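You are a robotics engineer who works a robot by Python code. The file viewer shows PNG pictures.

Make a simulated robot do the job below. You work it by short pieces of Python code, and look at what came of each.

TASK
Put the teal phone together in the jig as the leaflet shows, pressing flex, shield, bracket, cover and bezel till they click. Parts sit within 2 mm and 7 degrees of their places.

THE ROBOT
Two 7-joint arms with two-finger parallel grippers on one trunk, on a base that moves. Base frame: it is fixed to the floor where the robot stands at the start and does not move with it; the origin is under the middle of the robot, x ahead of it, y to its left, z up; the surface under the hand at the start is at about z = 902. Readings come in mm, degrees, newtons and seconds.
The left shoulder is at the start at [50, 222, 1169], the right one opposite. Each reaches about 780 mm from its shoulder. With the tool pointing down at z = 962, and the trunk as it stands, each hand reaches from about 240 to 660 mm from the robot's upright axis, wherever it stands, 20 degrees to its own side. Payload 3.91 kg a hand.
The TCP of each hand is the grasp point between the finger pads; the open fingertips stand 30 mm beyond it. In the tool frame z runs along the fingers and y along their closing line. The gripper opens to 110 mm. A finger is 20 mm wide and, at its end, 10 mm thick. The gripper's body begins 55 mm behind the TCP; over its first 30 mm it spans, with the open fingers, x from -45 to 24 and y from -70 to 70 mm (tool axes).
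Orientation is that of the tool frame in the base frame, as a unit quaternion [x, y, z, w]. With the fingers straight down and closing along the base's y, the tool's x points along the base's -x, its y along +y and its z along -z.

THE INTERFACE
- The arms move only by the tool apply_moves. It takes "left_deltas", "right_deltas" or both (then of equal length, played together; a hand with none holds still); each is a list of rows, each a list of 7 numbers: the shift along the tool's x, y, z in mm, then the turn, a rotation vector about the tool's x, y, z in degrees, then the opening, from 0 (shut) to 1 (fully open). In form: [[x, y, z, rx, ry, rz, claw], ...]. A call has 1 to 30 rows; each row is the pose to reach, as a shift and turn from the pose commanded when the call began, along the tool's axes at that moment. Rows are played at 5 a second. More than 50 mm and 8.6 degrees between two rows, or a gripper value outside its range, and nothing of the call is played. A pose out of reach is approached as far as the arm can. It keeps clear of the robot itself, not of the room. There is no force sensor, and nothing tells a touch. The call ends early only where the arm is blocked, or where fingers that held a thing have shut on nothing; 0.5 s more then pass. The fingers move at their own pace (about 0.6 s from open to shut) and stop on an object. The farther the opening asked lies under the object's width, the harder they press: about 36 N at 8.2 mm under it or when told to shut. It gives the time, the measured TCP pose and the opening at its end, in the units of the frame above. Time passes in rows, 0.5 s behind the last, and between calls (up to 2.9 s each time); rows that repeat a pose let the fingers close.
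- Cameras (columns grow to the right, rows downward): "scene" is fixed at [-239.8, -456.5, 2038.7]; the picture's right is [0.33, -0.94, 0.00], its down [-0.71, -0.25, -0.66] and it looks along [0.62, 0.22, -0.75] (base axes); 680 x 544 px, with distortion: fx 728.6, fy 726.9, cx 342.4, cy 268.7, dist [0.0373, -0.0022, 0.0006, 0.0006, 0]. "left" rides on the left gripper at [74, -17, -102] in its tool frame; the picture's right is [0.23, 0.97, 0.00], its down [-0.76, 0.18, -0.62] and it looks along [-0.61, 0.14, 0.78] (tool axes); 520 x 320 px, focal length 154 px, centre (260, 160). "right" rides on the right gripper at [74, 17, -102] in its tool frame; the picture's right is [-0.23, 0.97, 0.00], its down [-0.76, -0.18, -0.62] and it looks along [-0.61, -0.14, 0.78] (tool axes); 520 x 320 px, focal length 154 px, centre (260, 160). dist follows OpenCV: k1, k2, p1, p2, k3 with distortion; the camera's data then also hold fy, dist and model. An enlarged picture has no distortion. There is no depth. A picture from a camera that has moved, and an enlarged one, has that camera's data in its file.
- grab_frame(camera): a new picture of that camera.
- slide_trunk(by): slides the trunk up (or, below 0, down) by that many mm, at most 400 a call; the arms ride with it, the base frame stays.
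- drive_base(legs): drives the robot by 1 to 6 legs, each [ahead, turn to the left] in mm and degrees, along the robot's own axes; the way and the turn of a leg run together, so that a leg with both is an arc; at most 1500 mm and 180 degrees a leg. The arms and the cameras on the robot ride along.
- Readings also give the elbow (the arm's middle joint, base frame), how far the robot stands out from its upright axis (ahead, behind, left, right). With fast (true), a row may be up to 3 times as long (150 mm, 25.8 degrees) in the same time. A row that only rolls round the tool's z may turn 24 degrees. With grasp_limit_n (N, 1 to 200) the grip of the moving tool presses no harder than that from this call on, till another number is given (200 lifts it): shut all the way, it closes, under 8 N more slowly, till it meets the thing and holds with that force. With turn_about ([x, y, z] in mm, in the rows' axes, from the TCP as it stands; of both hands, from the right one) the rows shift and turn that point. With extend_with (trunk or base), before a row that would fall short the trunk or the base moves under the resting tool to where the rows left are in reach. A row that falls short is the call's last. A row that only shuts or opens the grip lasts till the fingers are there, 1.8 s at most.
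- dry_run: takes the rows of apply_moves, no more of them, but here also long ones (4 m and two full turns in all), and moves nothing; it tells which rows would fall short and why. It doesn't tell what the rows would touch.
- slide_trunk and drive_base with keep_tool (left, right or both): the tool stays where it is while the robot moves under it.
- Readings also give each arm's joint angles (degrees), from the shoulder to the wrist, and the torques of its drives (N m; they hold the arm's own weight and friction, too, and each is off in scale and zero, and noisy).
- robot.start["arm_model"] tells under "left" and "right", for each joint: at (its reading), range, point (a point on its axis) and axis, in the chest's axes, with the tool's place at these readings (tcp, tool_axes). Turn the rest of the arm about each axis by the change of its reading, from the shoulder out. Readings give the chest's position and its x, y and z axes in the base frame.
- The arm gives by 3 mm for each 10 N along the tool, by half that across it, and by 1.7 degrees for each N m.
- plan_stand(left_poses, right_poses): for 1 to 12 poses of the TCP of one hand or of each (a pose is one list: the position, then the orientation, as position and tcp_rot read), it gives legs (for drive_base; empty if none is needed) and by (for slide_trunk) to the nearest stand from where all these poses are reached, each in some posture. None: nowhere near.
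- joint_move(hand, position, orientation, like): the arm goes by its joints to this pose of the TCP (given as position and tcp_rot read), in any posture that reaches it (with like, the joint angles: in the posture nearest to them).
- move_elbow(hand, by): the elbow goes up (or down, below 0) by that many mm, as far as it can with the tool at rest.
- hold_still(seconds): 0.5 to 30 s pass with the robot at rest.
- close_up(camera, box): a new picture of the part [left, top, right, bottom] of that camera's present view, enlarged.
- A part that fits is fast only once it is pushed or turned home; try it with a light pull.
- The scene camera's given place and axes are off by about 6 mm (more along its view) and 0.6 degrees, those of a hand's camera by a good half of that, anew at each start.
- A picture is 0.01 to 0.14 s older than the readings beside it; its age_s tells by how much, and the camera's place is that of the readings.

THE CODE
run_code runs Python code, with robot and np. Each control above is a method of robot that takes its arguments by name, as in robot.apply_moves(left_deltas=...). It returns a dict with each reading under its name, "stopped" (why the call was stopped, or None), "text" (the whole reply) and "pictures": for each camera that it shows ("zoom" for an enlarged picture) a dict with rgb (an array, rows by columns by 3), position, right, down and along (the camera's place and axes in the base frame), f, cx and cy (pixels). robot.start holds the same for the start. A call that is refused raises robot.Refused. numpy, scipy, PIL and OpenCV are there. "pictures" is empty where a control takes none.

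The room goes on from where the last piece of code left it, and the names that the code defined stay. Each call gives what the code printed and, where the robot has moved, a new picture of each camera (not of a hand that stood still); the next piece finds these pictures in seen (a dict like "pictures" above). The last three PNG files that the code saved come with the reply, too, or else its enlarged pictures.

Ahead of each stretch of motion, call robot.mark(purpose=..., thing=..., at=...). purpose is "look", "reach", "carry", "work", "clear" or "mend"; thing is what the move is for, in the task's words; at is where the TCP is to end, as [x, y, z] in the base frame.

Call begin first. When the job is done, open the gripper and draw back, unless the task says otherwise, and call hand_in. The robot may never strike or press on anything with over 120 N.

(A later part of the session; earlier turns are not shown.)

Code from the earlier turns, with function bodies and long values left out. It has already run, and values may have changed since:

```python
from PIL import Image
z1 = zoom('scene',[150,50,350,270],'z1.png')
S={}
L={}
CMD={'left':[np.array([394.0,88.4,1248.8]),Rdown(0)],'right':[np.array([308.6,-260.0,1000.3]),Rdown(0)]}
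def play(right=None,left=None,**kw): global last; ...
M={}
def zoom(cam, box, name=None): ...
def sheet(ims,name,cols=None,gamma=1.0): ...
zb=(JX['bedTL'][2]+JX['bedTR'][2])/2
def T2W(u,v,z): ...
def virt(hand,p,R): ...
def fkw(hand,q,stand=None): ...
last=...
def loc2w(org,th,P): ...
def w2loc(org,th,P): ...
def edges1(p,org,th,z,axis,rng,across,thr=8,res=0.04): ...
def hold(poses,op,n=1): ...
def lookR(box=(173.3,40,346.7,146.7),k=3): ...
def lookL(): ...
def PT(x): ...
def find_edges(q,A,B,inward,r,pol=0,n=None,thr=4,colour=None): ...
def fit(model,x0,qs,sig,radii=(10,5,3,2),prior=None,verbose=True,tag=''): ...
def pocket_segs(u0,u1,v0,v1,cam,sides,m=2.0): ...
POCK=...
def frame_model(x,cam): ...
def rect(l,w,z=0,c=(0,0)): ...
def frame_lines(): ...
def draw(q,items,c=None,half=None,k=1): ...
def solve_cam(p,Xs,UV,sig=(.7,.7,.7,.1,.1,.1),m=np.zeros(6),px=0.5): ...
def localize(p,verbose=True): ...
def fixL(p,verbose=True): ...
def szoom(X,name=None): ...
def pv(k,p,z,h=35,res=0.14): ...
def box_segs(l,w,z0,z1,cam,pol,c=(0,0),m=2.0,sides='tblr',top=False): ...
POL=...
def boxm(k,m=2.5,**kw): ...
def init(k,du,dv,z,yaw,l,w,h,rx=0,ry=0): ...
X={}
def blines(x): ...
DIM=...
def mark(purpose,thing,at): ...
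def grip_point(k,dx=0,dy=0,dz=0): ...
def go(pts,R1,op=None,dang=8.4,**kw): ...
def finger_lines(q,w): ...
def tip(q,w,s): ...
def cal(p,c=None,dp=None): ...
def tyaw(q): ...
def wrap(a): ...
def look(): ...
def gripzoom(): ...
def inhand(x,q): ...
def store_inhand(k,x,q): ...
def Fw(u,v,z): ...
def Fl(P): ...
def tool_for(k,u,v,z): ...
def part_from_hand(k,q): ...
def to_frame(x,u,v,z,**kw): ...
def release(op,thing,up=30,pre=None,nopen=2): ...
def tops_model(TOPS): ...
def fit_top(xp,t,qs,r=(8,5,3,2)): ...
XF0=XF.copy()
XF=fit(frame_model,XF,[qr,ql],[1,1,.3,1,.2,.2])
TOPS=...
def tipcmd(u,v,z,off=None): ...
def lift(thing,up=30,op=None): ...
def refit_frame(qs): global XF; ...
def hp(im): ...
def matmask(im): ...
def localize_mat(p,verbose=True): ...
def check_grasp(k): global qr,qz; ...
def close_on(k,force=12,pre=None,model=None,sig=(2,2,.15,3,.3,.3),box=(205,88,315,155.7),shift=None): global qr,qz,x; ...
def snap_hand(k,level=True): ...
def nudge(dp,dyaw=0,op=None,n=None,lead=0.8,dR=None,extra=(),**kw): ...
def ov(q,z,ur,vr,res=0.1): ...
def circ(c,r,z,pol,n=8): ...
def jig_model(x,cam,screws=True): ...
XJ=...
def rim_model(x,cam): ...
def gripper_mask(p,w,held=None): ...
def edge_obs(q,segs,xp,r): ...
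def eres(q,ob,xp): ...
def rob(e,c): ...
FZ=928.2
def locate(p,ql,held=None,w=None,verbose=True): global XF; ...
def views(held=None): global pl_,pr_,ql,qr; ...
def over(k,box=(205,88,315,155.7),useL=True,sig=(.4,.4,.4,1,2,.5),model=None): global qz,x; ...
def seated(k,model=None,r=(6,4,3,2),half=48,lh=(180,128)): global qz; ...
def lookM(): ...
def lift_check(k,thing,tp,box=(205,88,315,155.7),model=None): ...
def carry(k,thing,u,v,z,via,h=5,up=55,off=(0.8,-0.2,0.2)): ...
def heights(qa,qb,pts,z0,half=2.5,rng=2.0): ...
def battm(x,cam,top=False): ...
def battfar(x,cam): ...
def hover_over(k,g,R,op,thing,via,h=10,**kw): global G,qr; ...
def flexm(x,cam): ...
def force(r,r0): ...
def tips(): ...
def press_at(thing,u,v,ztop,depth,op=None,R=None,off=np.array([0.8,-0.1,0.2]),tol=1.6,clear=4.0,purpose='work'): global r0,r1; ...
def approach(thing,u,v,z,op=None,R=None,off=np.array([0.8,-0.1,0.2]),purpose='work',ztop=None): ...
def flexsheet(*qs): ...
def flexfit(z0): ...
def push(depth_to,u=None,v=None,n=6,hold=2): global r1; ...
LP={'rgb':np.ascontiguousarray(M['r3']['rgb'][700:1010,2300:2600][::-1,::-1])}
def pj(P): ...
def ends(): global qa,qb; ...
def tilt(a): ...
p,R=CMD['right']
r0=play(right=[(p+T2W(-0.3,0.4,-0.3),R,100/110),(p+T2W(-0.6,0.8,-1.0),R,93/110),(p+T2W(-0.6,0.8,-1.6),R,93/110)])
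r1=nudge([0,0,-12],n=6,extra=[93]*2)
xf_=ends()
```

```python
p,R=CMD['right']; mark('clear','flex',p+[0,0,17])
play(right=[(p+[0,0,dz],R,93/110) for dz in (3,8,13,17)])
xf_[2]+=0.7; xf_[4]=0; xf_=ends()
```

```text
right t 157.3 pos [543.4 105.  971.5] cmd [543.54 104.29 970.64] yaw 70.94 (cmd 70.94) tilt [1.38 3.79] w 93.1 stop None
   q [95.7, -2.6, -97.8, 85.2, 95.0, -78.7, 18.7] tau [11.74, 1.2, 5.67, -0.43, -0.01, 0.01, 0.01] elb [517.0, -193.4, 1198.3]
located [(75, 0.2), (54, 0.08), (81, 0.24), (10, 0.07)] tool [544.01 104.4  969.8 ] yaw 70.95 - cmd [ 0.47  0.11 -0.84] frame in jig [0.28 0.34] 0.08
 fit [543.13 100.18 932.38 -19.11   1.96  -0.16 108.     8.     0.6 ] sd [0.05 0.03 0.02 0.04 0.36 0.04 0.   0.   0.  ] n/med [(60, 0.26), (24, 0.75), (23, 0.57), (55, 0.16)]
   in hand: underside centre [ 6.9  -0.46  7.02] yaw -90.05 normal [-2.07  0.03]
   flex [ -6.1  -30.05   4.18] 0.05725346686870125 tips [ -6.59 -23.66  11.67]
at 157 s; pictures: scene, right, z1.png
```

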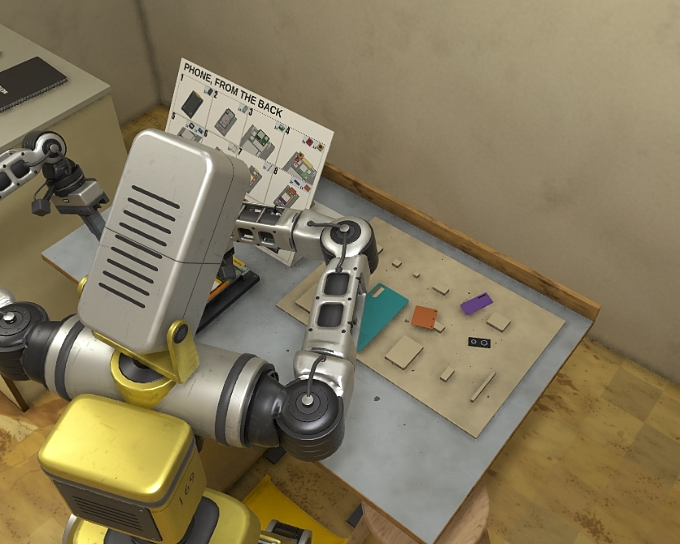

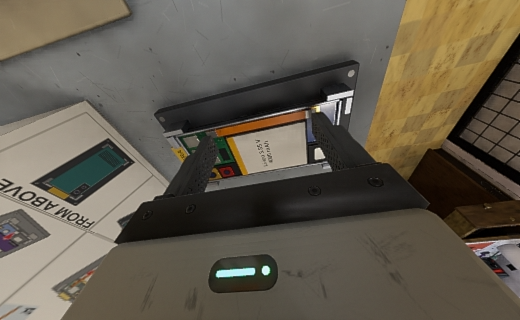

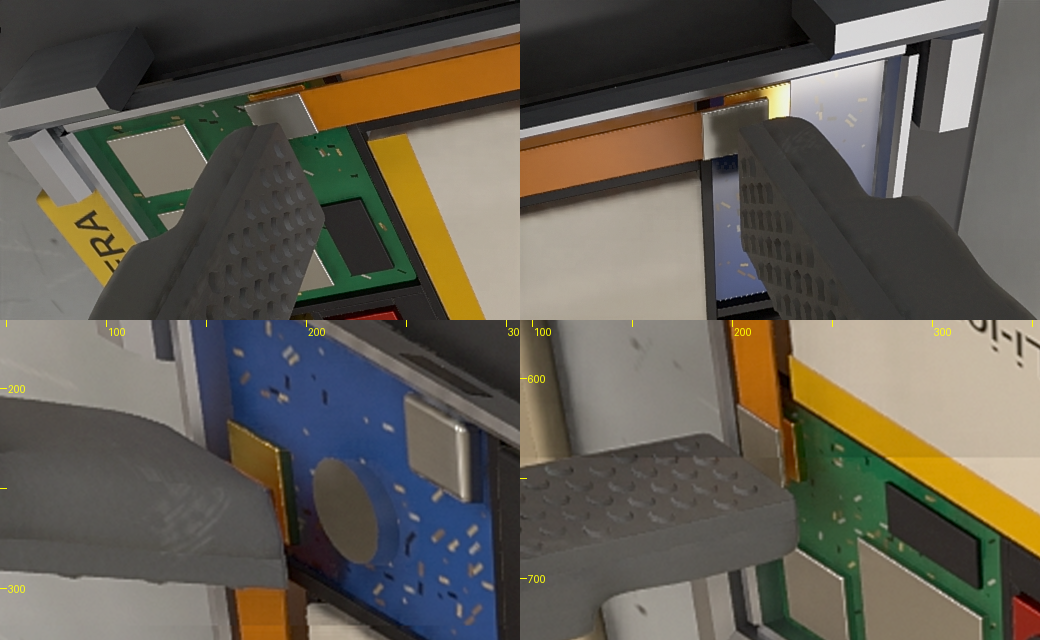

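```python
def walk(o,name,depth=0):
    if isinstance(o,dict):
        if 'rgb' in o: print(name,o['rgb'].shape,np.round(o.get('position',[0]),0),round(float(o.get('f',0)))); return
        if depth<2:
            for k,v in o.items(): walk(v,name+'[%r]'%(k,),depth+1)
    elif isinstance(o,(list,tuple)) and depth<2 and len(o)<30:
        for i,v in enumerate(o): walk(v,name+'[%d]'%i,depth+1)
for n in ['z1','z2','z3','S','L','P0','SP','KEEP','sc','pv','D','F']:
    walk(globals()[n],n)
print([(k,np.round(M[k]['position']).astype(int).tolist()) for k in M if k[0]=='r'])
```

```text
z1 (545, 680, 3) [-240. -456. 2039.] 1807
z2 (545, 680, 3) [-240. -456. 2039.] 1657
z3 (545, 680, 3) [-240. -456. 2039.] 3607
S['frame'] (545, 680, 3) [-240. -456. 2039.] 4385
S['a'] (545, 680, 3) [-240. -456. 2039.] 4391
S['b'] (545, 680, 3) [-240. -456. 2039.] 4397
S['c'] (545, 680, 3) [-240. -456. 2039.] 4410
S['d'] (545, 680, 3) [-240. -456. 2039.] 4397
S['e'] (545, 680, 3) [-240. -456. 2039.] 4388
S['all'] (545, 680, 3) [-240. -456. 2039.] 1106
S['jig'] (545, 680, 3) [-240. -456. 2039.] 4397
S['mid'] (545, 680, 3) [-240. -456. 2039.] 4388
S['rh'] (545, 680, 3) [-240. -456. 2039.] 4391
S['floor'] (545, 680, 3) [-240. -456. 2039.] 2366
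S['f'] (545, 680, 3) [-240. -456. 2039.] 4397
S['g'] (545, 680, 3) [-240. -456. 2039.] 4397
L['a'] (320, 520, 3) [ 320.   71. 1350.] 618
L['b'] (320, 520, 3) [ 320.   71. 1350.] 618
L['c'] (320, 520, 3) [ 320.   71. 1350.] 618
L['all'] (320, 520, 3) [ 320.   71. 1350.] 243
L['base'] (320, 520, 3) [ 320.   71. 1350.] 334
L['base2'] (320, 520, 3) [ 365.  220. 1180.] 401
L['jig2'] (320, 520, 3) [ 365.  220. 1180.] 535
L['jig2b'] (320, 520, 3) [ 365.  220. 1180.] 923
L['jig2c'] (320, 520, 3) [ 365.  220. 1180.] 923
SP['spk'] (545, 680, 3) [-240. -456. 2039.] 4377
SP['blue'] (545, 680, 3) [-240. -456. 2039.] 4385
SP['main'] (545, 680, 3) [-240. -456. 2039.] 4377
SP['purple'] (545, 680, 3) [-240. -456. 2039.] 4377
SP['shield'] (545, 680, 3) [-240. -456. 2039.] 4377
SP['bezel'] (545, 680, 3) [-240. -456. 2039.] 4377
SP['gold'] (545, 680, 3) [-240. -456. 2039.] 4381
SP['flex'] (545, 680, 3) [-240. -456. 2039.] 4385
SP['red'] (545, 680, 3) [-240. -456. 2039.] 4385
SP['batt'] (545, 680, 3) [-240. -456. 2039.] 4381
SP['cover'] (545, 680, 3) [-240. -456. 2039.] 4377
KEEP['redhover'] (639, 1560, 3) [ 462. -396. 1053.] 463
KEEP['goldhover'] (639, 1560, 3) [ 611. -447. 1051.] 463
KEEP['goldseat'][0] (320, 520, 3) [ 588.   54. 1094.] 836
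KEEP['goldseat'][1] (960, 520, 3) [ 496.  387. 1108.] 926
KEEP['bluehover'] (639, 1560, 3) [ 654. -583. 1046.] 463
KEEP['bluehover2'][0] (639, 1560, 3) [ 627. -551. 1050.] 463
KEEP['bluehover2'][1] (320, 520, 3) [ 627. -551. 1050.] 730
KEEP['bluedown'] (320, 520, 3) [ 624. -549. 1039.] 730
KEEP['battseat'][0] (639, 1040, 3) [ 488.  174. 1096.] 463
KEEP['battseat'][1] (320, 520, 3) [ 488.  174. 1096.] 502
KEEP['battseat'][2] (960, 520, 3) [ 496.  387. 1108.] 926
KEEP['flexpre'][0] (639, 1040, 3) [ 480.  140. 1082.] 463
KEEP['flexpre'][1] (320, 520, 3) [ 480.  140. 1082.] 401
KEEP['flexpre'][2] (960, 520, 3) [ 496.  387. 1108.] 926
KEEP['flexpost'][0] (639, 1040, 3) [ 477.  128. 1090.] 463
KEEP['flexpost'][1] (320, 520, 3) [ 477.  128. 1090.] 401
KEEP['flexpost'][2] (960, 520, 3) [ 496.  387. 1108.] 926
KEEP['p1'] (960, 520, 3) [ 495.  387. 1108.] 926
KEEP['p2'] (960, 520, 3) [ 496.  387. 1108.] 926
KEEP['p3'] (960, 520, 3) [ 495.  386. 1108.] 926
KEEP['p4'] (960, 520, 3) [ 495.  385. 1108.] 926
sc (544, 680, 3) [-240. -456. 2039.] 729
F['r-'] (320, 520, 3) [ 409. -252. 1103.] 926
F['r+'] (320, 520, 3) [ 409. -252. 1103.] 926
F['l-'] (320, 520, 3) [ 519.  217. 1180.] 926
F['l+'] (320, 520, 3) [ 519.  217. 1180.] 926
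[('r1', [409, -252, 1103]), ('r2', [476, -216, 1181]), ('r2h', [476, -216, 1181]), ('r3', [588, -64, 1178]), ('r4', [594, -64, 1044]), ('r5', [495, 165, 1075]), ('r6', [496, 166, 1055]), ('r7', [496, 168, 1086]), ('r8', [765, -344, 1061]), ('r14', [763, -345, 1047]), ('r15', [762, -345, 1046]), ('r16', [542, 140, 1075]), ('r17', [542, 137, 1066]), ('r19', [542, 139, 1067]), ('r21', [541, 138, 1098]), ('r23', [547, 140, 1064]), ('r24', [548, 139, 1091]), ('r26', [460, -398, 1054]), ('r27', [463, -399, 1040]), ('r28', [463, -399, 1040]), ('r29', [572, 69, 1070]), ('r31', [573, 66, 1064]), ('r33', [573, 68, 1063]), ('r35', [572, 68, 1093]), ('r37', [611, -451, 1052]), ('r38', [612, -449, 1044]), ('r39', [612, -450, 1042]), ('r40', [588, 52, 1075]), ('r42', [587, 50, 1068]), ('r44', [588, 50, 1067]), ('r46', [586, 52, 1097]), ('r48', [755, -119, 1021]), ('r49', [755, -117, 1011]), ('r50', [755, -117, 1010]), ('r51', [451, 70, 1045]), ('r53', [452, 69, 1037]), ('r55', [452, 72, 1039]), ('r57', [450, 71, 1038]), ('r59', [451, 70, 1067]), ('r61', [651, -585, 1046]), ('r62', [626, -553, 1051]), ('r63', [626, -553, 1051]), ('r64', [623, -551, 1040]), ('r65', [622, -551, 1040]), ('r66', [438, 171, 1072]), ('r68', [437, 173, 1068]), ('r70', [435, 172, 1098]), ('r72', [489, -252, 1060]), ('r73', [486, -252, 1049]), ('r74', [487, -252, 1049]), ('r75', [487, 178, 1069]), ('r77', [486, 177, 1068]), ('r79', [487, 177, 1098]), ('r81', [463, -406, 1054]), ('r82', [463, -405, 1048]), ('r83', [462, -406, 1047]), ('r84', [478, 142, 1069]), ('r86', [478, 142, 1067]), ('r88', [477, 142, 1068]), ('r90', [476, 141, 1084]), ('r92', [474, 130, 1068]), ('r94', [473, 130, 1063]), ('r96', [474, 129, 1091]), ('r98', [520, 114, 1068]), ('r100', [521, 114, 1064]), ('r102', [475, 130, 1069]), ('r104', [475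, 128, 1063]), ('r106', [474, 130, 1071]), ('r108', [473, 126, 1063]), ('r110', [476, 129, 1073]), ('r112', [506, 40, 1069]), ('r114', [506, 40, 1069]), ('r116', [505, 41, 1068]), ('r118', [506, 41, 1064]), ('r120', [507, 40, 1064]), ('r122', [506, 40, 1086]), ('r124', [506, 40, 1086]), ('r126', [507, 40, 1065]), ('r128', [507, 40, 1065]), ('r130', [505, 43, 1066]), ('r132', [505, 43, 1066]), ('r134', [505, 40, 1064]), ('r136', [505, 40, 1064]), ('r138', [502, 34, 1062]), ('r140', [502, 34, 1062]), ('r142', [501, 32, 1060]), ('r144', [501, 32, 1060]), ('r146', [500, 33, 1059]), ('r148', [500, 33, 1059]), ('r150', [503, 32, 1064]), ('r152', [502, 33, 1061]), ('r154', [503, 35, 1059]), ('r156', [502, 33, 1067])]
at 157 s; pictures: none, as the robot has not moved
```

```python
sheet([L['all']['rgb'],L['a']['rgb'],L['b']['rgb'],L['c']['rgb']],'z1.png',2)
print({k:M[k]['rgb'].shape for k in ('r3','r4','r5','r7','r21','r35','r46','r59','r79')})
Image.fromarray(M['r21']['rgb']).resize((1040,int(1040*M['r21']['rgb'].shape[0]/M['r21']['rgb'].shape[1]))).save('z2.png')
Image.fromarray(z1['rgb']).save('z3.png')
```

```text
{'r3': (1280, 3120, 3), 'r4': (639, 1040, 3), 'r5': (639, 1040, 3), 'r7': (639, 1040, 3), 'r21': (639, 1040, 3), 'r35': (639, 1040, 3), 'r46': (639, 1040, 3), 'r59': (639, 1040, 3), 'r79': (639, 1040, 3)}
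at 157 s; pictures: z1.png, z2.png, z3.png
```

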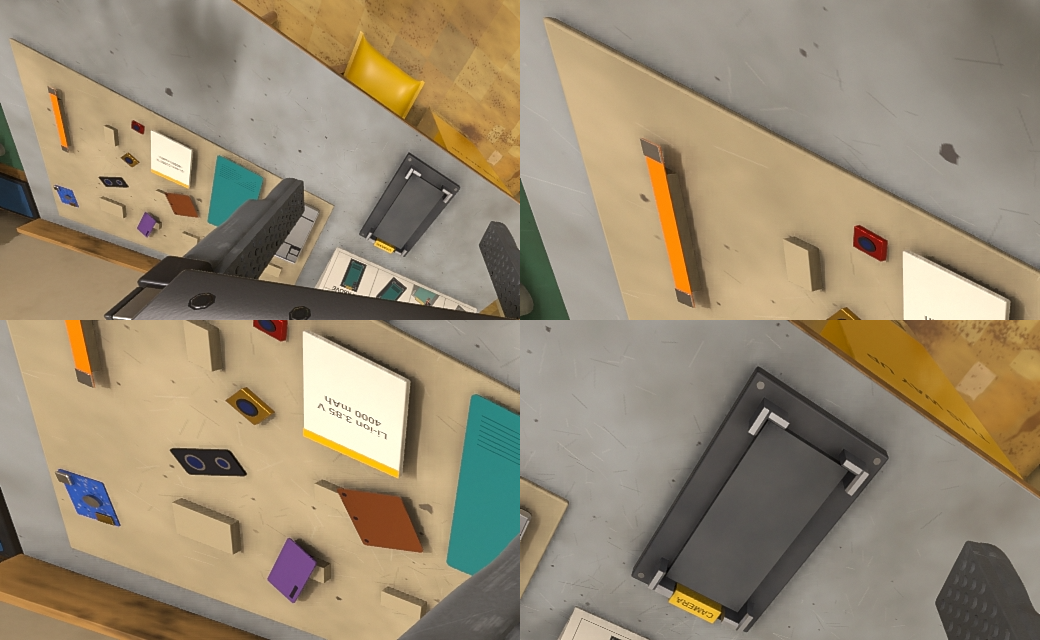

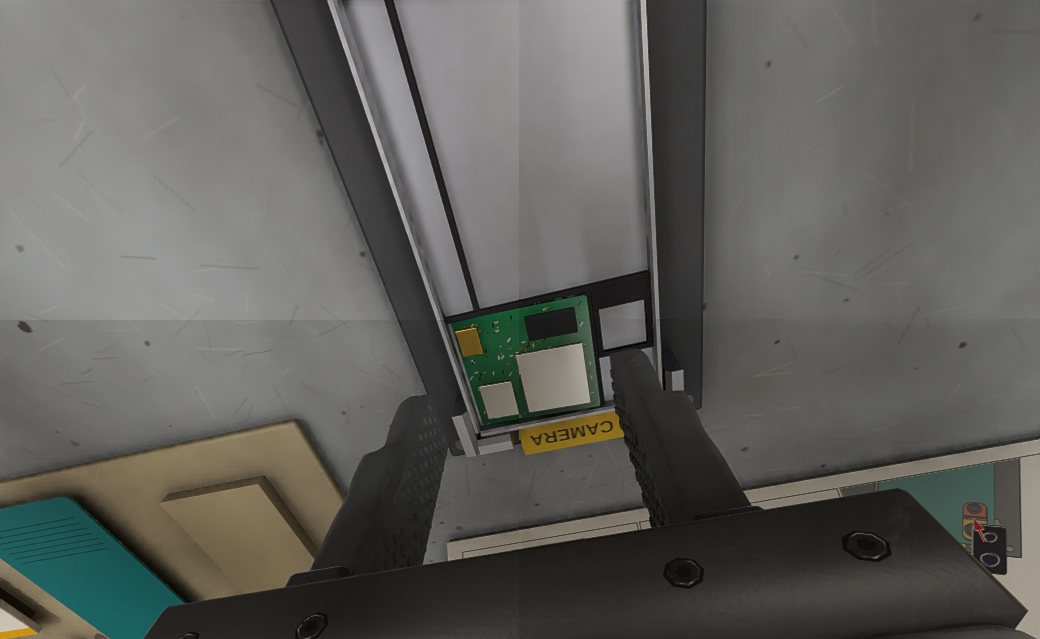

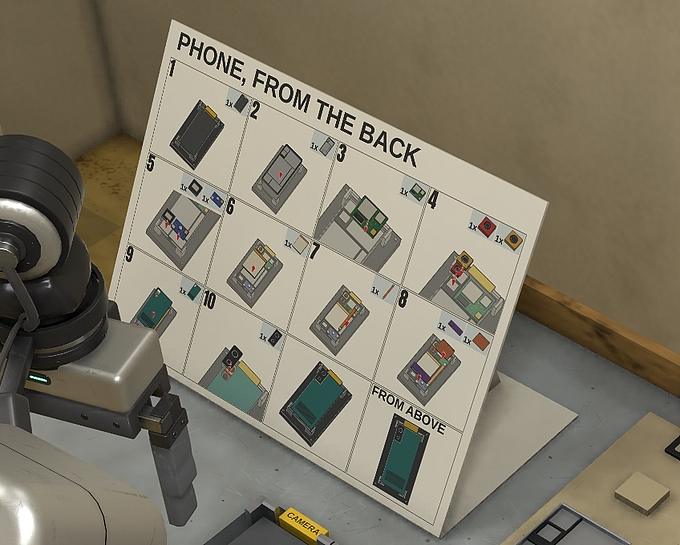

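```python
pa=zoom('scene',[170,70,260,142]); Image.fromarray(pa['rgb']).resize((1020,817),Image.BICUBIC).save('z1.png')
sheet([L['jig2']['rgb'],L['jig2b']['rgb'],L['jig2c']['rgb'],L['c']['rgb']],'z2.png',2,0.7)
sheet([S['jig']['rgb']],'z3.png',1,0.7)
```

```text
at 157 s; pictures: z1.png, z2.png, z3.png
```

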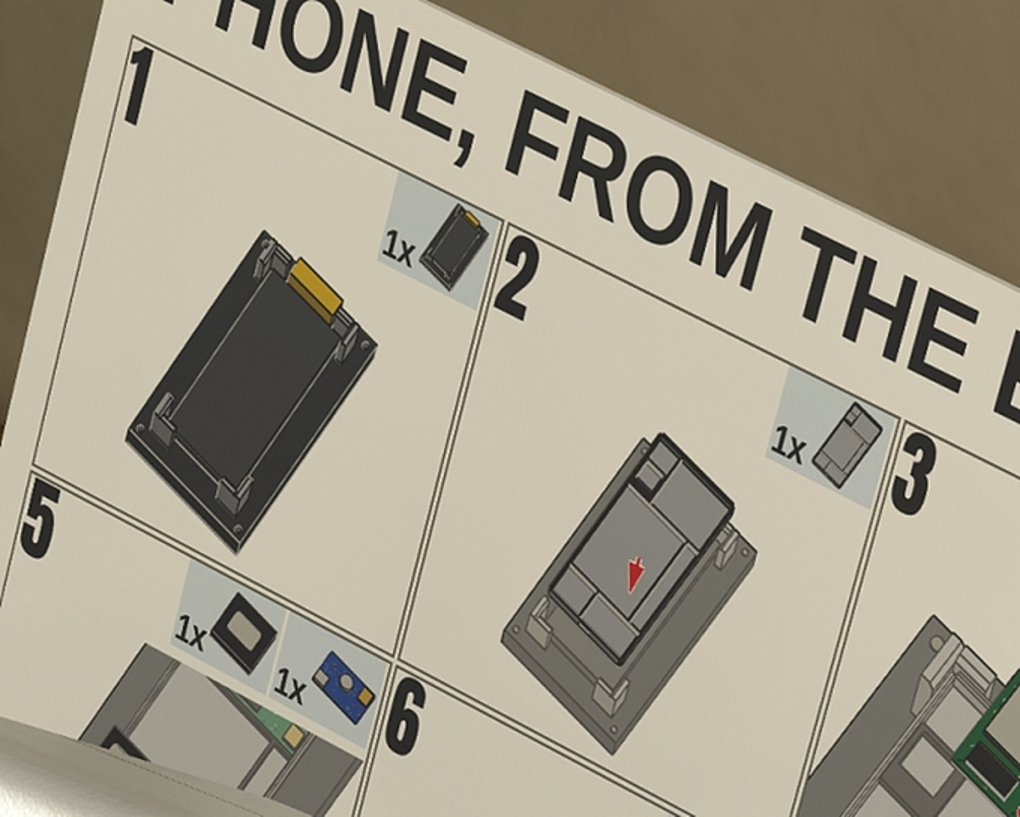

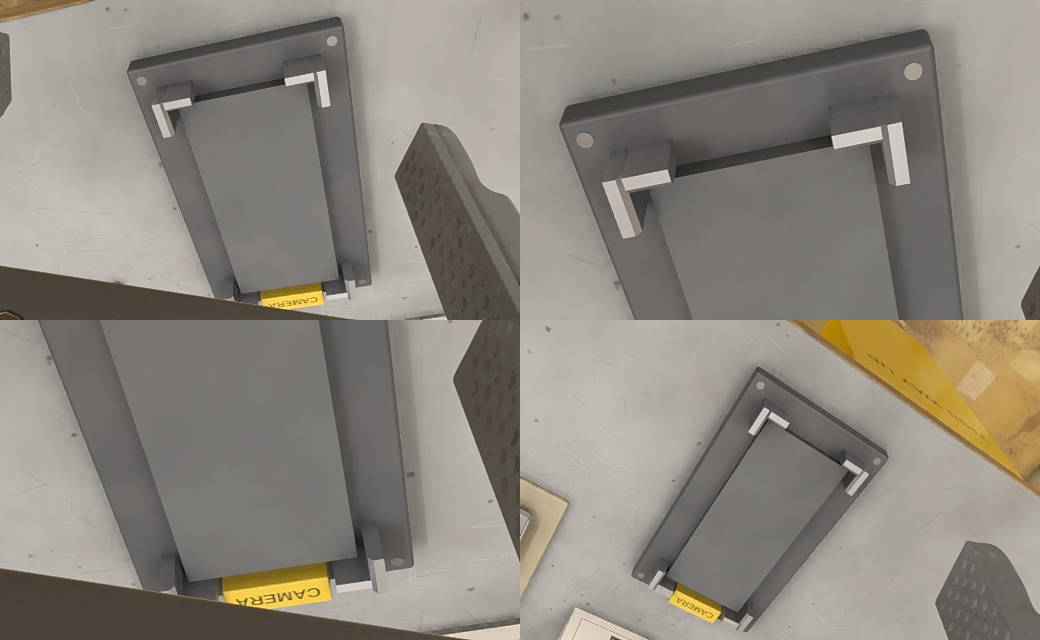

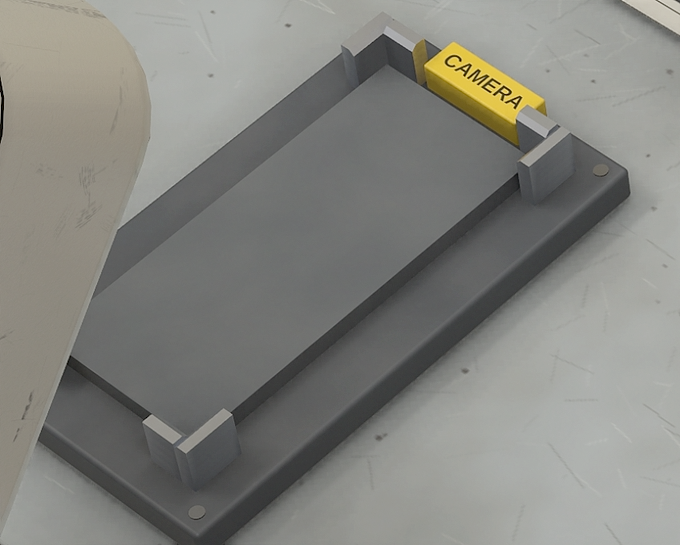

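```python
print(TOPS)
XFkeep=XF.copy()
ql1=fixL(M['l125'],False); qr1=locate(M['r124'],ql1,None); XF1=XF.copy()
FEAT={'sockA':((43,-30,2.5),(10,8),(0.6,0.1,-0.8)),'sockB':((-59,-31,2.5),(10,8),(0.6,0.2,-0.8)),'canS':((68.5,-24.5,2.4),(15,13),(0.6,-0.3,0.6)),'canL':((63.5,-1.5,2.4),(25,25),(0.6,-0.3,0.6)),'chip':((42,1,2),(9,18),(0.3,-0.9,0.2)),'grille':((-65.3,22,3.6),(12,17),1),'gold':((69,26,4),(19,19),POL['gold']),'red':((49,26,4),(15,15),POL['red'])}
RES={}
for k,(c,(a_,b_),pol) in FEAT.items():
    mdl=lambda x,cam,pol=pol: box_segs(x[6],x[7],0,0,cam,pol,m=1.0,top=True)
    try:
        x=fit(mdl,[*Fw(*c),XF[3],0,0,a_,b_,0],[qr1,ql1],[1,1,1,2,0,0,1,1,0],(5,3,2),verbose=False); RES[k]=np.r_[Fl(x[:3]),wrap(x[3]-XF[3]),x[6:8]]; print(k,RES[k])
    except Exception as e: print(k,e)
XF[:]=XFkeep
```

```text
{'main': [(np.float64(6.62971494928954), np.float64(8.593332033152901), np.float64(24.87172867424211), np.float64(24.895030179742765), np.float64(2.6012555408346305), (0.7, -0.3, 0.3)), (np.float64(11.601236045280224), np.float64(-14.427851118646718), np.float64(14.843006397693529), np.float64(12.88191322189943), np.float64(2.6010221414284853), (0.7, -0.3, 0.3)), (np.float64(-13.827829091282767), np.float64(-19.424063283899525), np.float64(10.115632437430259), np.float64(7.825695745976045), np.float64(2.4734684257314496), (0.8, 0, -0.3))]}
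located [(81, 0.16), (53, 0.11), (90, 0.16), (12, 0.04)] tool [544.89 104.7  982.91] yaw 71.95 - cmd [ 1.34  0.41 12.27] frame in jig [0.35 0.28] 0.15
sockA [ 42.91 -30.03   2.47   0.1   10.33   8.28]
sockB [-59.01 -30.79   2.58  -0.16   9.97   8.19]
canS [ 68.37 -24.89   2.6    0.06  15.17  13.28]
canL [63.45 -2.01  2.47  0.28 25.25 25.2 ]
chip [42.37  0.56  1.61  0.21  9.5  18.89]
grille [-64.96  22.32   4.18   0.25  12.24  17.24]
gold [69.02 26.11  4.33 -0.03 19.9  19.4 ]
red [48.87 25.8   3.76  0.05 15.36 15.36]
at 157 s; pictures: none, as the robot has not moved
```

```python
im=Image.fromarray(LP['rgb'])
a=np.array(im.crop((160,55,240,130)).resize((640,600),Image.LANCZOS)); b=np.array(im.crop((160,180,240,255)).resize((640,600),Image.LANCZOS))
sheet([a,b],'z1.png',2,0.8)
pa=zoom('right',[0,195,86.7,248.3]); Image.fromarray(pa['rgb']).resize((1040,640),Image.BICUBIC).save('z2.png')
```

```text
at 157 s; pictures: z1.png, z2.png
```

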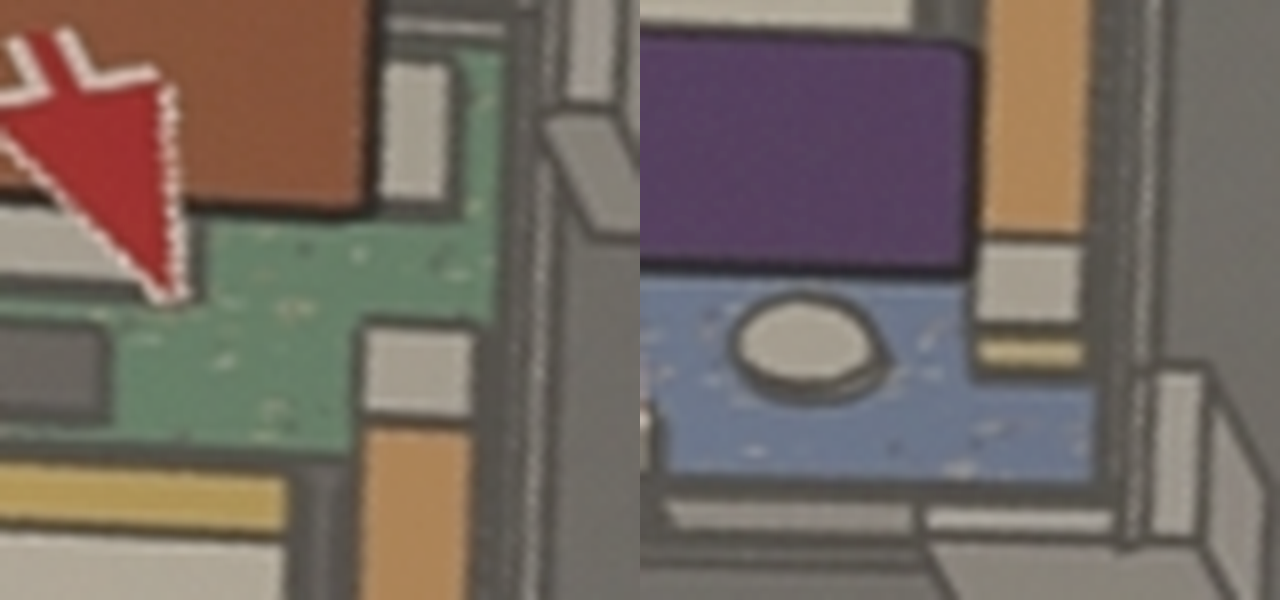

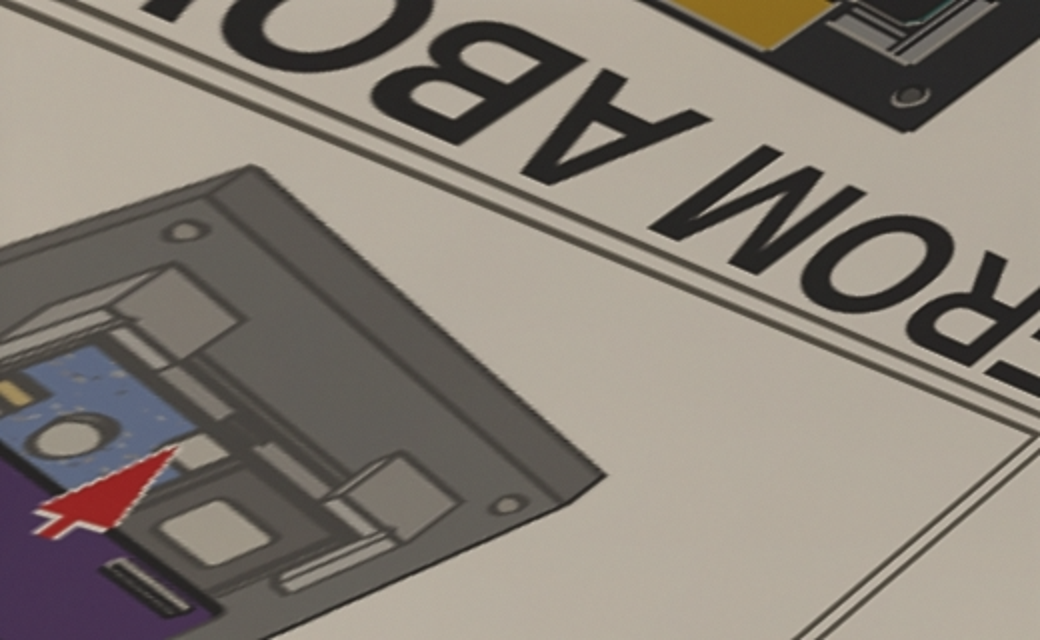

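```python
r0=last; p,R=CMD['right']; mark('work','flex',p+[0,0,-8])
r1=play(right=[(p+T2W(0.2,-0.3,dz),R,93/110) for dz in (-3,-6,-8.5,-12,-17,-22,-27,-31,-31,-31)]); print('force',force(r1,r0))
xf_[2]-=1.5; xf_=ends()
```

```text
right t 159.4 pos [544.5 105.5 961.9] cmd [543.63 103.94 939.64] yaw 70.86 (cmd 70.94) tilt [1.3 4.3] w 93.1 stop None
   q [94.2, -2.7, -98.1, 84.3, 93.9, -78.1, 18.0] tau [-2.83, -2.03, -7.77, 0.67, -0.33, 0.44, 0.01] elb [515.9, -193.5, 1186.3]
force [  1.14   6.48 -45.63]
located [(75, 0.17), (28, 0.19), (85, 0.82), (12, 0.08)] tool [545.03 104.48 961.99] yaw 70.95 - cmd [ 1.4   0.54 22.35] frame in jig [0.91 0.24] 0.00
 fit [543.06  99.96 930.7  -19.29   4.59   0.25 108.     8.     0.6 ] sd [0.04 0.02 0.02 0.04 0.34 0.04 0.   0.   0.  ] n/med [(45, 0.39), (17, 0.09), (17, 0.11), (52, 0.09)]
   in hand: underside centre [7.27 0.37 0.83] yaw -90.24 normal [ 0.25 -0.2 ]
   flex [ -6.69 -30.18   2.5 ] -0.059064128164919794 tips [ -6.34 -23.     3.88]
at 159 s; pictures: scene, right, z1.png
```

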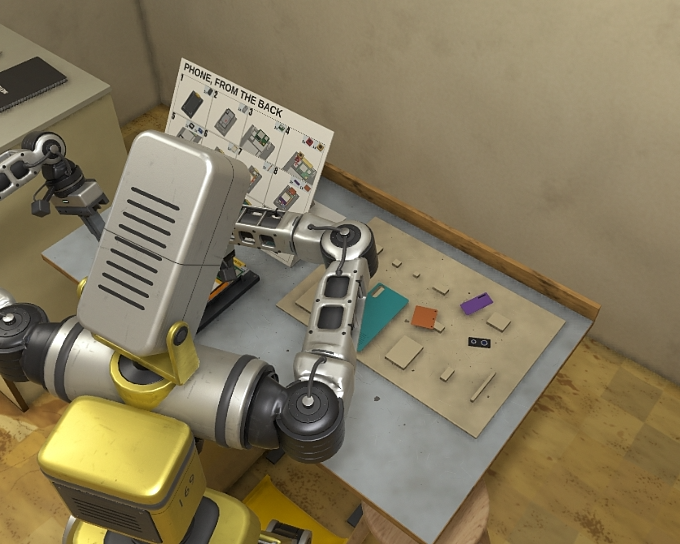

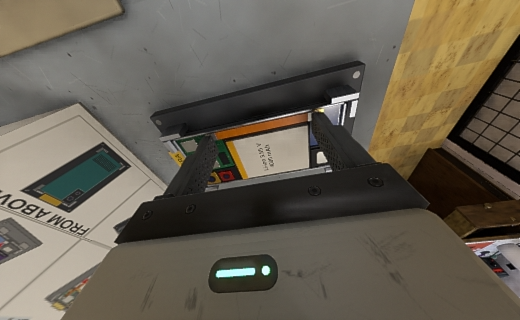

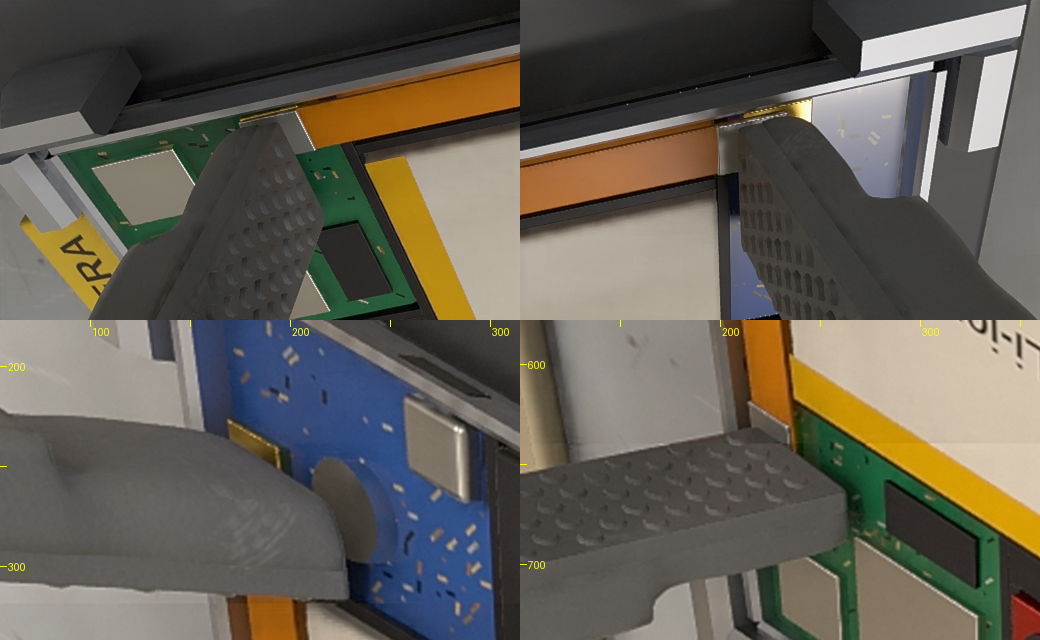

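```python
p,R=CMD['right']; mark('clear','flex',p+[0,0,30])
play(right=[(p+[0,0,dz],R,93/110) for dz in (5,12,18,22,26,30)])
xf_[2]+=0.8; xf_[4]=0; views(); xf_=ends()
```

```text
right t 161.0 pos [544.7 103.3 968.5] cmd [543.63 103.94 969.64] yaw 70.79 (cmd 70.94) tilt [1.22 3.82] w 93.1 stop None
   q [95.0, -2.4, -97.2, 85.2, 94.3, -79.3, 18.7] tau [11.98, 0.15, 5.73, -0.66, -0.02, 0.01, -0.01] elb [516.2, -194.3, 1195.0]
located [(76, 0.21), (40, 0.11), (79, 0.27), (10, 0.08)] tool [544.45 103.55 968.74] yaw 70.95 - cmd [ 0.82 -0.4  -0.9 ] frame in jig [0.21 0.42] 0.01
located [(76, 0.2), (40, 0.12), (80, 0.23), (10, 0.06)] tool [544.45 103.55 968.74] yaw 70.95 - cmd [ 0.82 -0.39 -0.9 ] frame in jig [0.18 0.44] 0.02
 fit [542.54  99.95 932.28 -19.34   1.95   0.03 108.     8.     0.6 ] sd [0.05 0.02 0.02 0.04 0.35 0.04 0.   0.   0.  ] n/med [(60, 0.33), (20, 0.22), (22, 0.17), (55, 0.13)]
   in hand: underside centre [6.55 0.69 6.09] yaw -90.29 normal [-2.04 -0.1 ]
   flex [ -6.46 -30.56   4.08] -0.12080040307913009 tips [ -5.8  -24.45  10.61]
at 161 s; pictures: scene, right, z1.png
```

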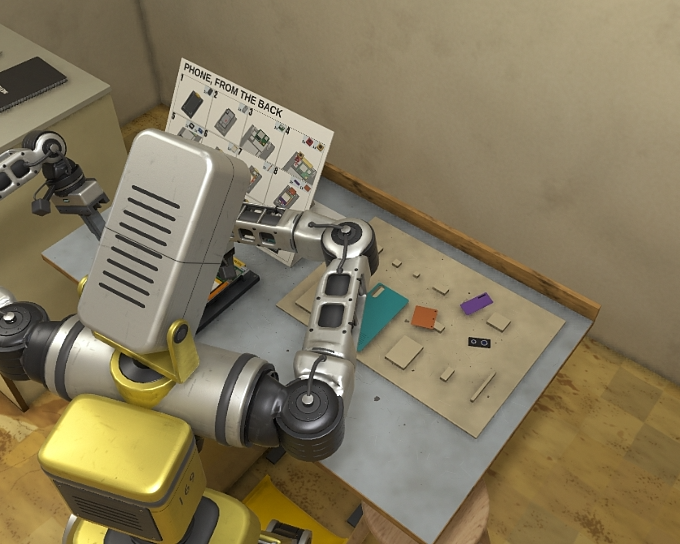

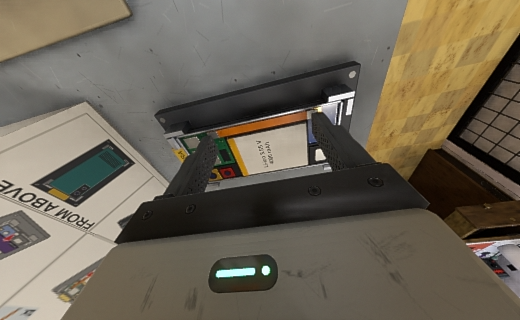

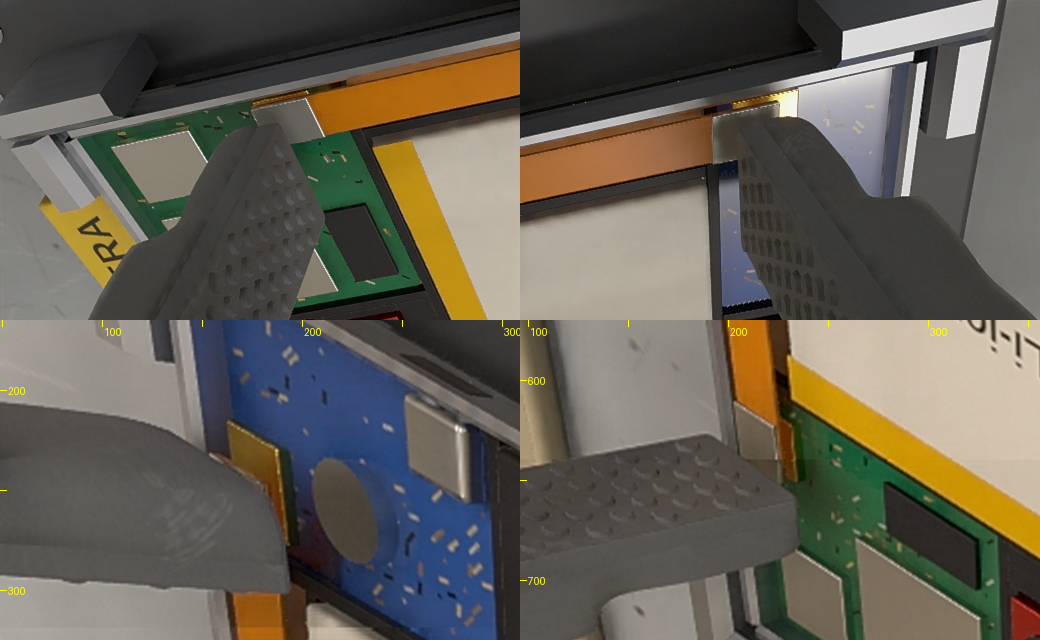

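```python
pa=zoom('scene',[270,115,345,175]); pb=zoom('scene',[160,105,235,165])
sheet([pa['rgb'],pb['rgb']],'z1.png',2)
Image.fromarray(M['r3']['rgb']).resize((1560,640)).save('z2.png')
Image.fromarray((255*(ql1['rgb']/255.)**0.7).astype(np.uint8)).rotate(90,expand=True).resize((1536,832),Image.BICUBIC).save('z3.png')
```

```text
at 161 s; pictures: z1.png, z2.png, z3.png
```

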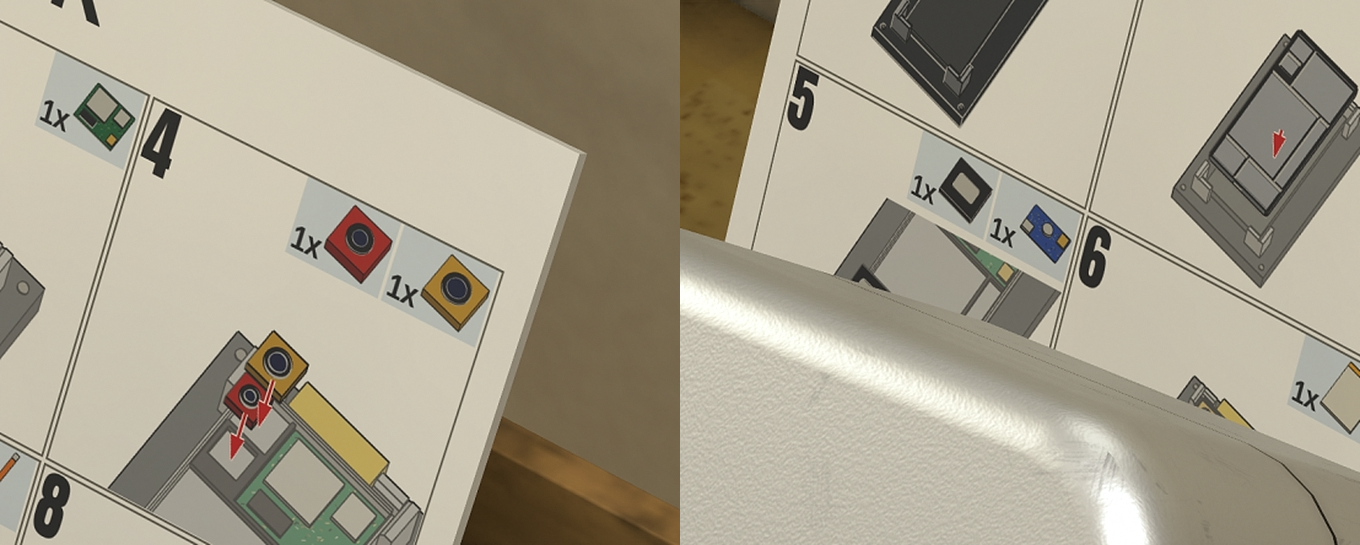

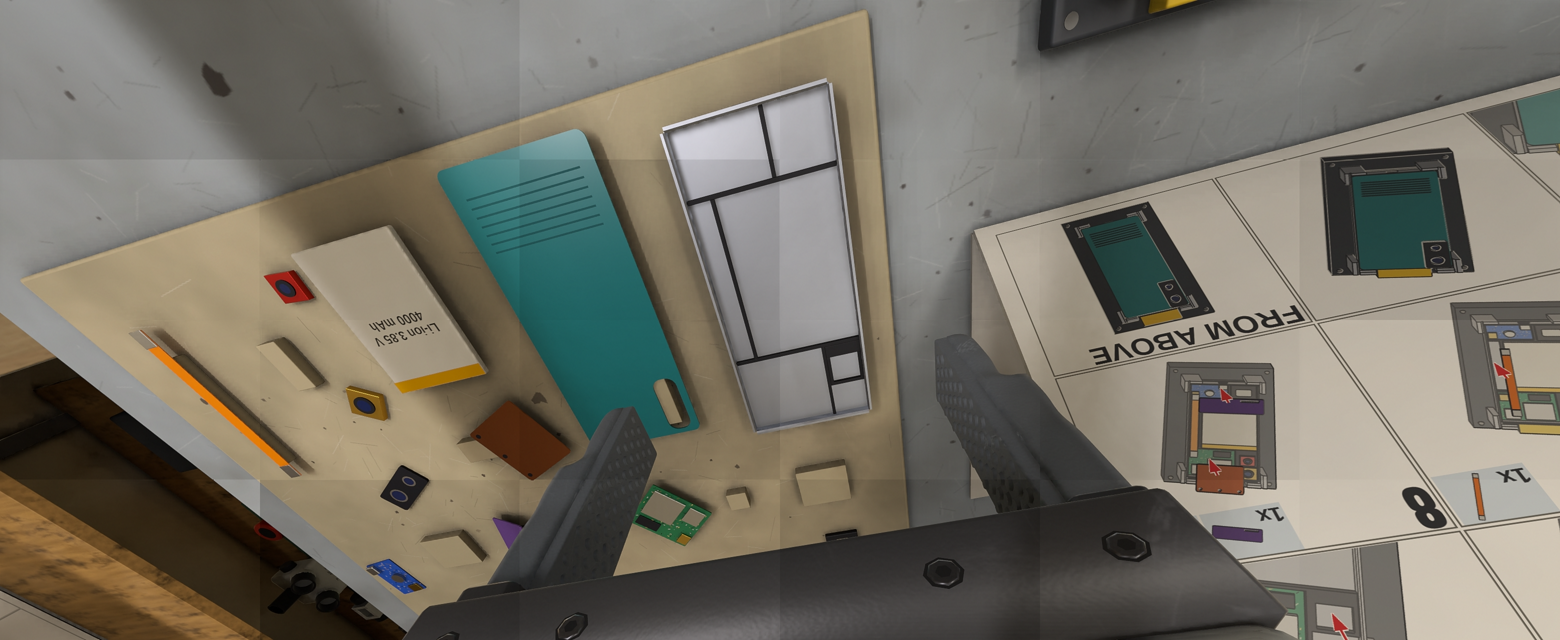

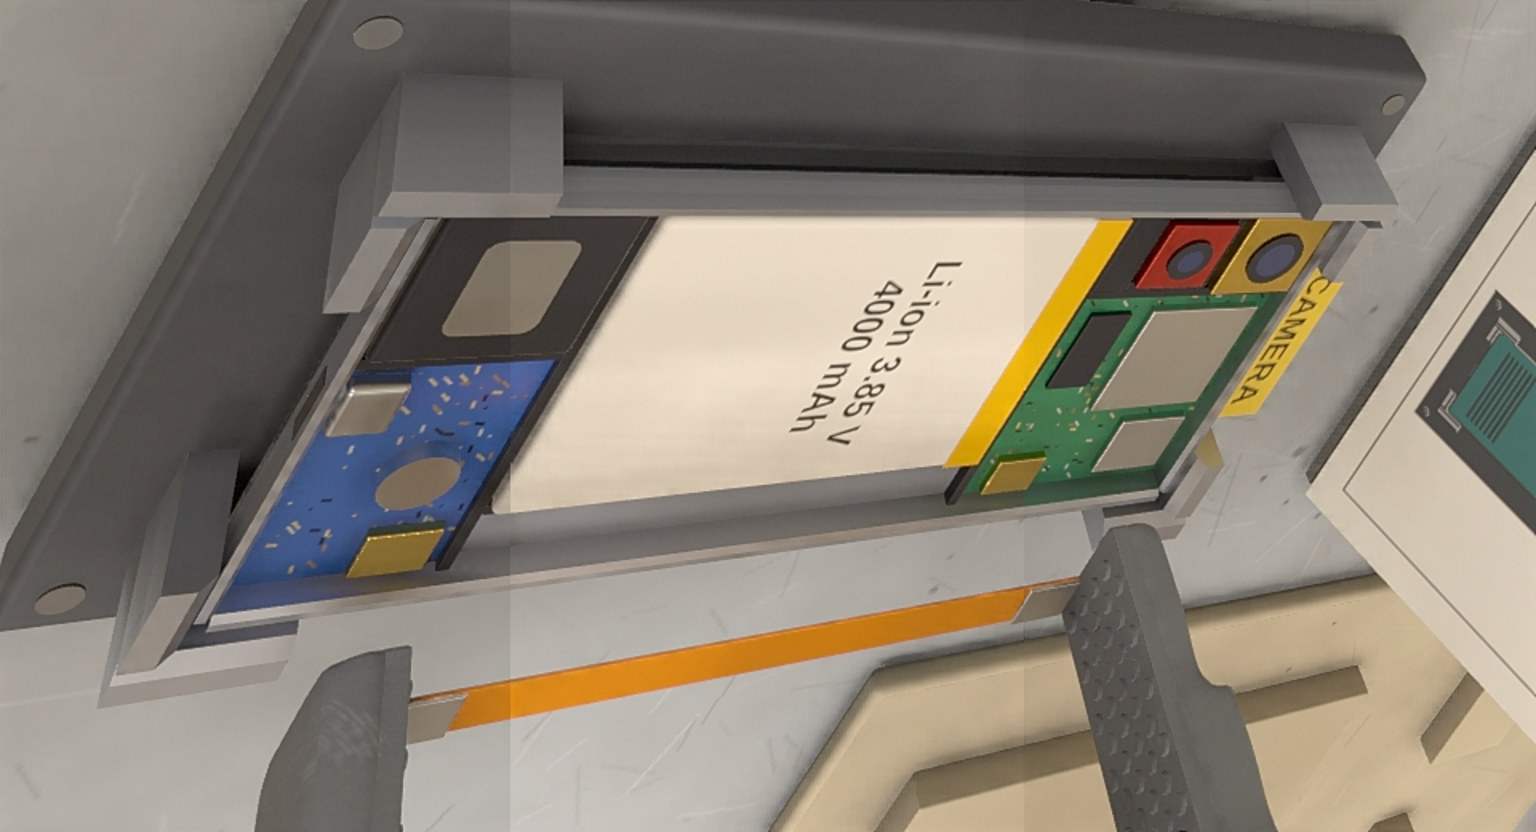

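```python
print('bed',zb,XJ,XF0,FZ,X.get('frame'))
XFkeep=XF.copy(); xx=np.r_[Fw(-6.3,-30,4.1),XF[3],0,0,DIM['flex']]
for i,z0,w in ((90,4.1,14),(92,4.1,16),(94,2.7,16),(96,4.1,16),(98,4.1,16),(100,4.8,16),(102,4.1,16),(104,2.7,16),(106,4.1,16),(108,2.7,16),(110,4.1,16)):
    try:
        l_=fixL(M['l%d'%(i+1)],False); r_=locate(M['r%d'%i],l_,None,w=w,verbose=False); xx[2]=XF[2]+z0
        x=fit(flexm,xx,[r_,l_],[1,1,1.5,2,0.3,2,0,0,0],(8,5,3,2),verbose=False)
        print(i,'tips',Fl(r_['tp']+r_['Rt']@[0,0,30]),'flex',Fl(x[:3]),'%.2f'%wrap(x[3]-XF[3]),x[4:6],'frame',w2loc(XJ,XJ[3],XF[:3])[:2])
    except Exception as e: print(i,e)
XF=XFkeep
print([k for k in last.keys()]); print(last['text'])
```

```text
bed 924.6425533298739 [558.38 126.33 937.13 -19.24  -0.     0.01 -19.48   2.64  92.97  50.94] [558.45 126.7  928.09 -19.18  -0.12   0.04] 928.2 None
90 tips [ -7.88 -29.52  22.29] flex [ -6.44 -29.93   4.13] 0.46 [ 0.5  -0.17] frame [0.3  0.11]
92 tips [ -7.47 -41.7    8.07] flex [ -6.45 -29.83   4.2 ] 0.64 [ 0.56 -0.22] frame [0.32 0.09]
94 tips [ -6.74 -42.51   3.19] flex [ -6.71 -29.89   2.74] 0.34 [ 0.34 -0.25] frame [0.31 0.15]
96 tips [ -7.   -41.94  29.72] flex [ -6.37 -30.02   4.18] 0.62 [ 0.54 -0.23] frame [0.3 0.2]
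98 tips [ 41.44 -42.79   7.32] flex [ -6.38 -30.11   4.03] 0.39 [ 0.41 -0.  ] frame [0.34 0.18]
100 tips [ 42.64 -41.67   3.08] flex [ -6.35 -29.65   4.39] 0.87 [0.35 2.91] frame [0.34 0.38]
102 tips [ -6.2  -42.58   8.95] flex [ -6.27 -29.48   4.16] 0.96 [ 0.57 -0.18] frame [0.29 0.44]
104 tips [ -6.45 -42.14   2.73] flex [ -6.31 -29.44   2.59] 1.07 [ 0.24 -0.1 ] frame [0.28 0.47]
106 tips [ -5.8  -43.23  10.82] flex [ -5.95 -30.27   4.26] 1.10 [ 0.58 -0.2 ] frame [0.3  0.45]
108 tips [ -6.1  -42.78   2.47] flex [ -5.21 -30.25   2.37] 0.95 [0.23 0.06] frame [0.3  0.54]
110 tips [ -5.97 -42.66  11.11] flex [ -5.94 -29.78   4.18] 1.15 [ 0.56 -0.24] frame [0.28 0.56]
['stopped', 'text', 'clock', 'left_position', 'left_tcp_rot', 'left_gripper_width', 'left_joint angles', 'left_joint torques', 'left_elbow', 'right_position', 'right_tcp_rot', 'right_gripper_width', 'right_joint angles', 'right_joint torques', 'right_elbow', "right joints allow a turn about the tool's z of", 'trunk travel left (down, up)', 'robot x, y, heading', 'stands out', 'chest position', 'chest axes', 'pictures']
clock: 161.0
left_position: [563.5, 341.1, 1015.2]
left_tcp_rot: [0.094, 0.972, -0.216, -0.022]
left_gripper_width: 4.7
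left_joint angles: [89.7, 73.0, -86.2, 93.0, -65.0, 90.6, -172.6]
left_joint torques: [10.43, 0.0, 5.91, -0.27, 0.42, -0.1, -0.04]
left_elbow: [297.7, 488.9, 1170.0]
right_position: [544.7, 103.3, 968.5]
right_tcp_rot: [-0.579, 0.815, 0.021, 0.028]
right_gripper_width: 93.1
right_joint angles: [95.0, -2.4, -97.2, 85.2, 94.3, -79.3, 18.7]
right_joint torques: [11.98, 0.15, 5.73, -0.66, -0.02, 0.01, -0.01]
right_elbow: [516.2, -194.3, 1195.0]
right joints allow a turn about the tool's z of: [150.0, -190.0]
trunk travel left (down, up): [-412.0, 71.0]
robot x, y, heading: [164.5, -16.4, 2.6]
stands out: [480.0, 293.0, 558.0, 293.0]
chest position: [163.2, -18.6, 1168.0]
chest axes: [[0.9991, 0.0418, 0.0], [-0.0418, 0.9991, 0.0], [0.0, 0.0, 1.0]]
at 161 s; pictures: none, as the robot has not moved
```

```python
def fm_all(x,cam):
    S_=[]
    for k in POCK: u0,u1,v0,v1,sd=POCK[k]; S_+=pocket_segs(u0,u1,v0,v1,cam,sd)
    return S_
for ks in (['r3','r4'],['r2h','r3'],['r4']):
    qq=[cal(M[k]) for k in ks]
    try: x=fit(fm_all,[656.5,-104.6,918.1,-19.55,0,0],qq,[1,1,2,1,0.3,0.3],(6,4,3,2))
    except Exception as e: print(e)
a=draw(ql1,[],Fw(-81,0,0),(110,110),3); b=draw(ql1,[],Fw(-55,38,0),(110,110),3)
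sheet([a,b],'z1.png',2,0.55)
```

```text
fit [ 656.37 -104.7   917.58  -19.49    0.06   -0.53] sd [0.02 0.03 0.11 0.02 0.15 0.12] n/med [(229, 0.15), (135, 0.66)]
 fit [ 656.26 -104.68  918.23  -19.49    0.13    0.06] sd [0.02 0.01 0.04 0.02 0.09 0.04] n/med [(147, 0.26), (226, 0.1)]
 fit [ 657.44 -104.86  917.74  -19.51    0.28    0.04] sd [0.03 0.04 0.11 0.02 0.13 0.12] n/med [(206, 0.11)]
at 161 s; pictures: z1.png
```

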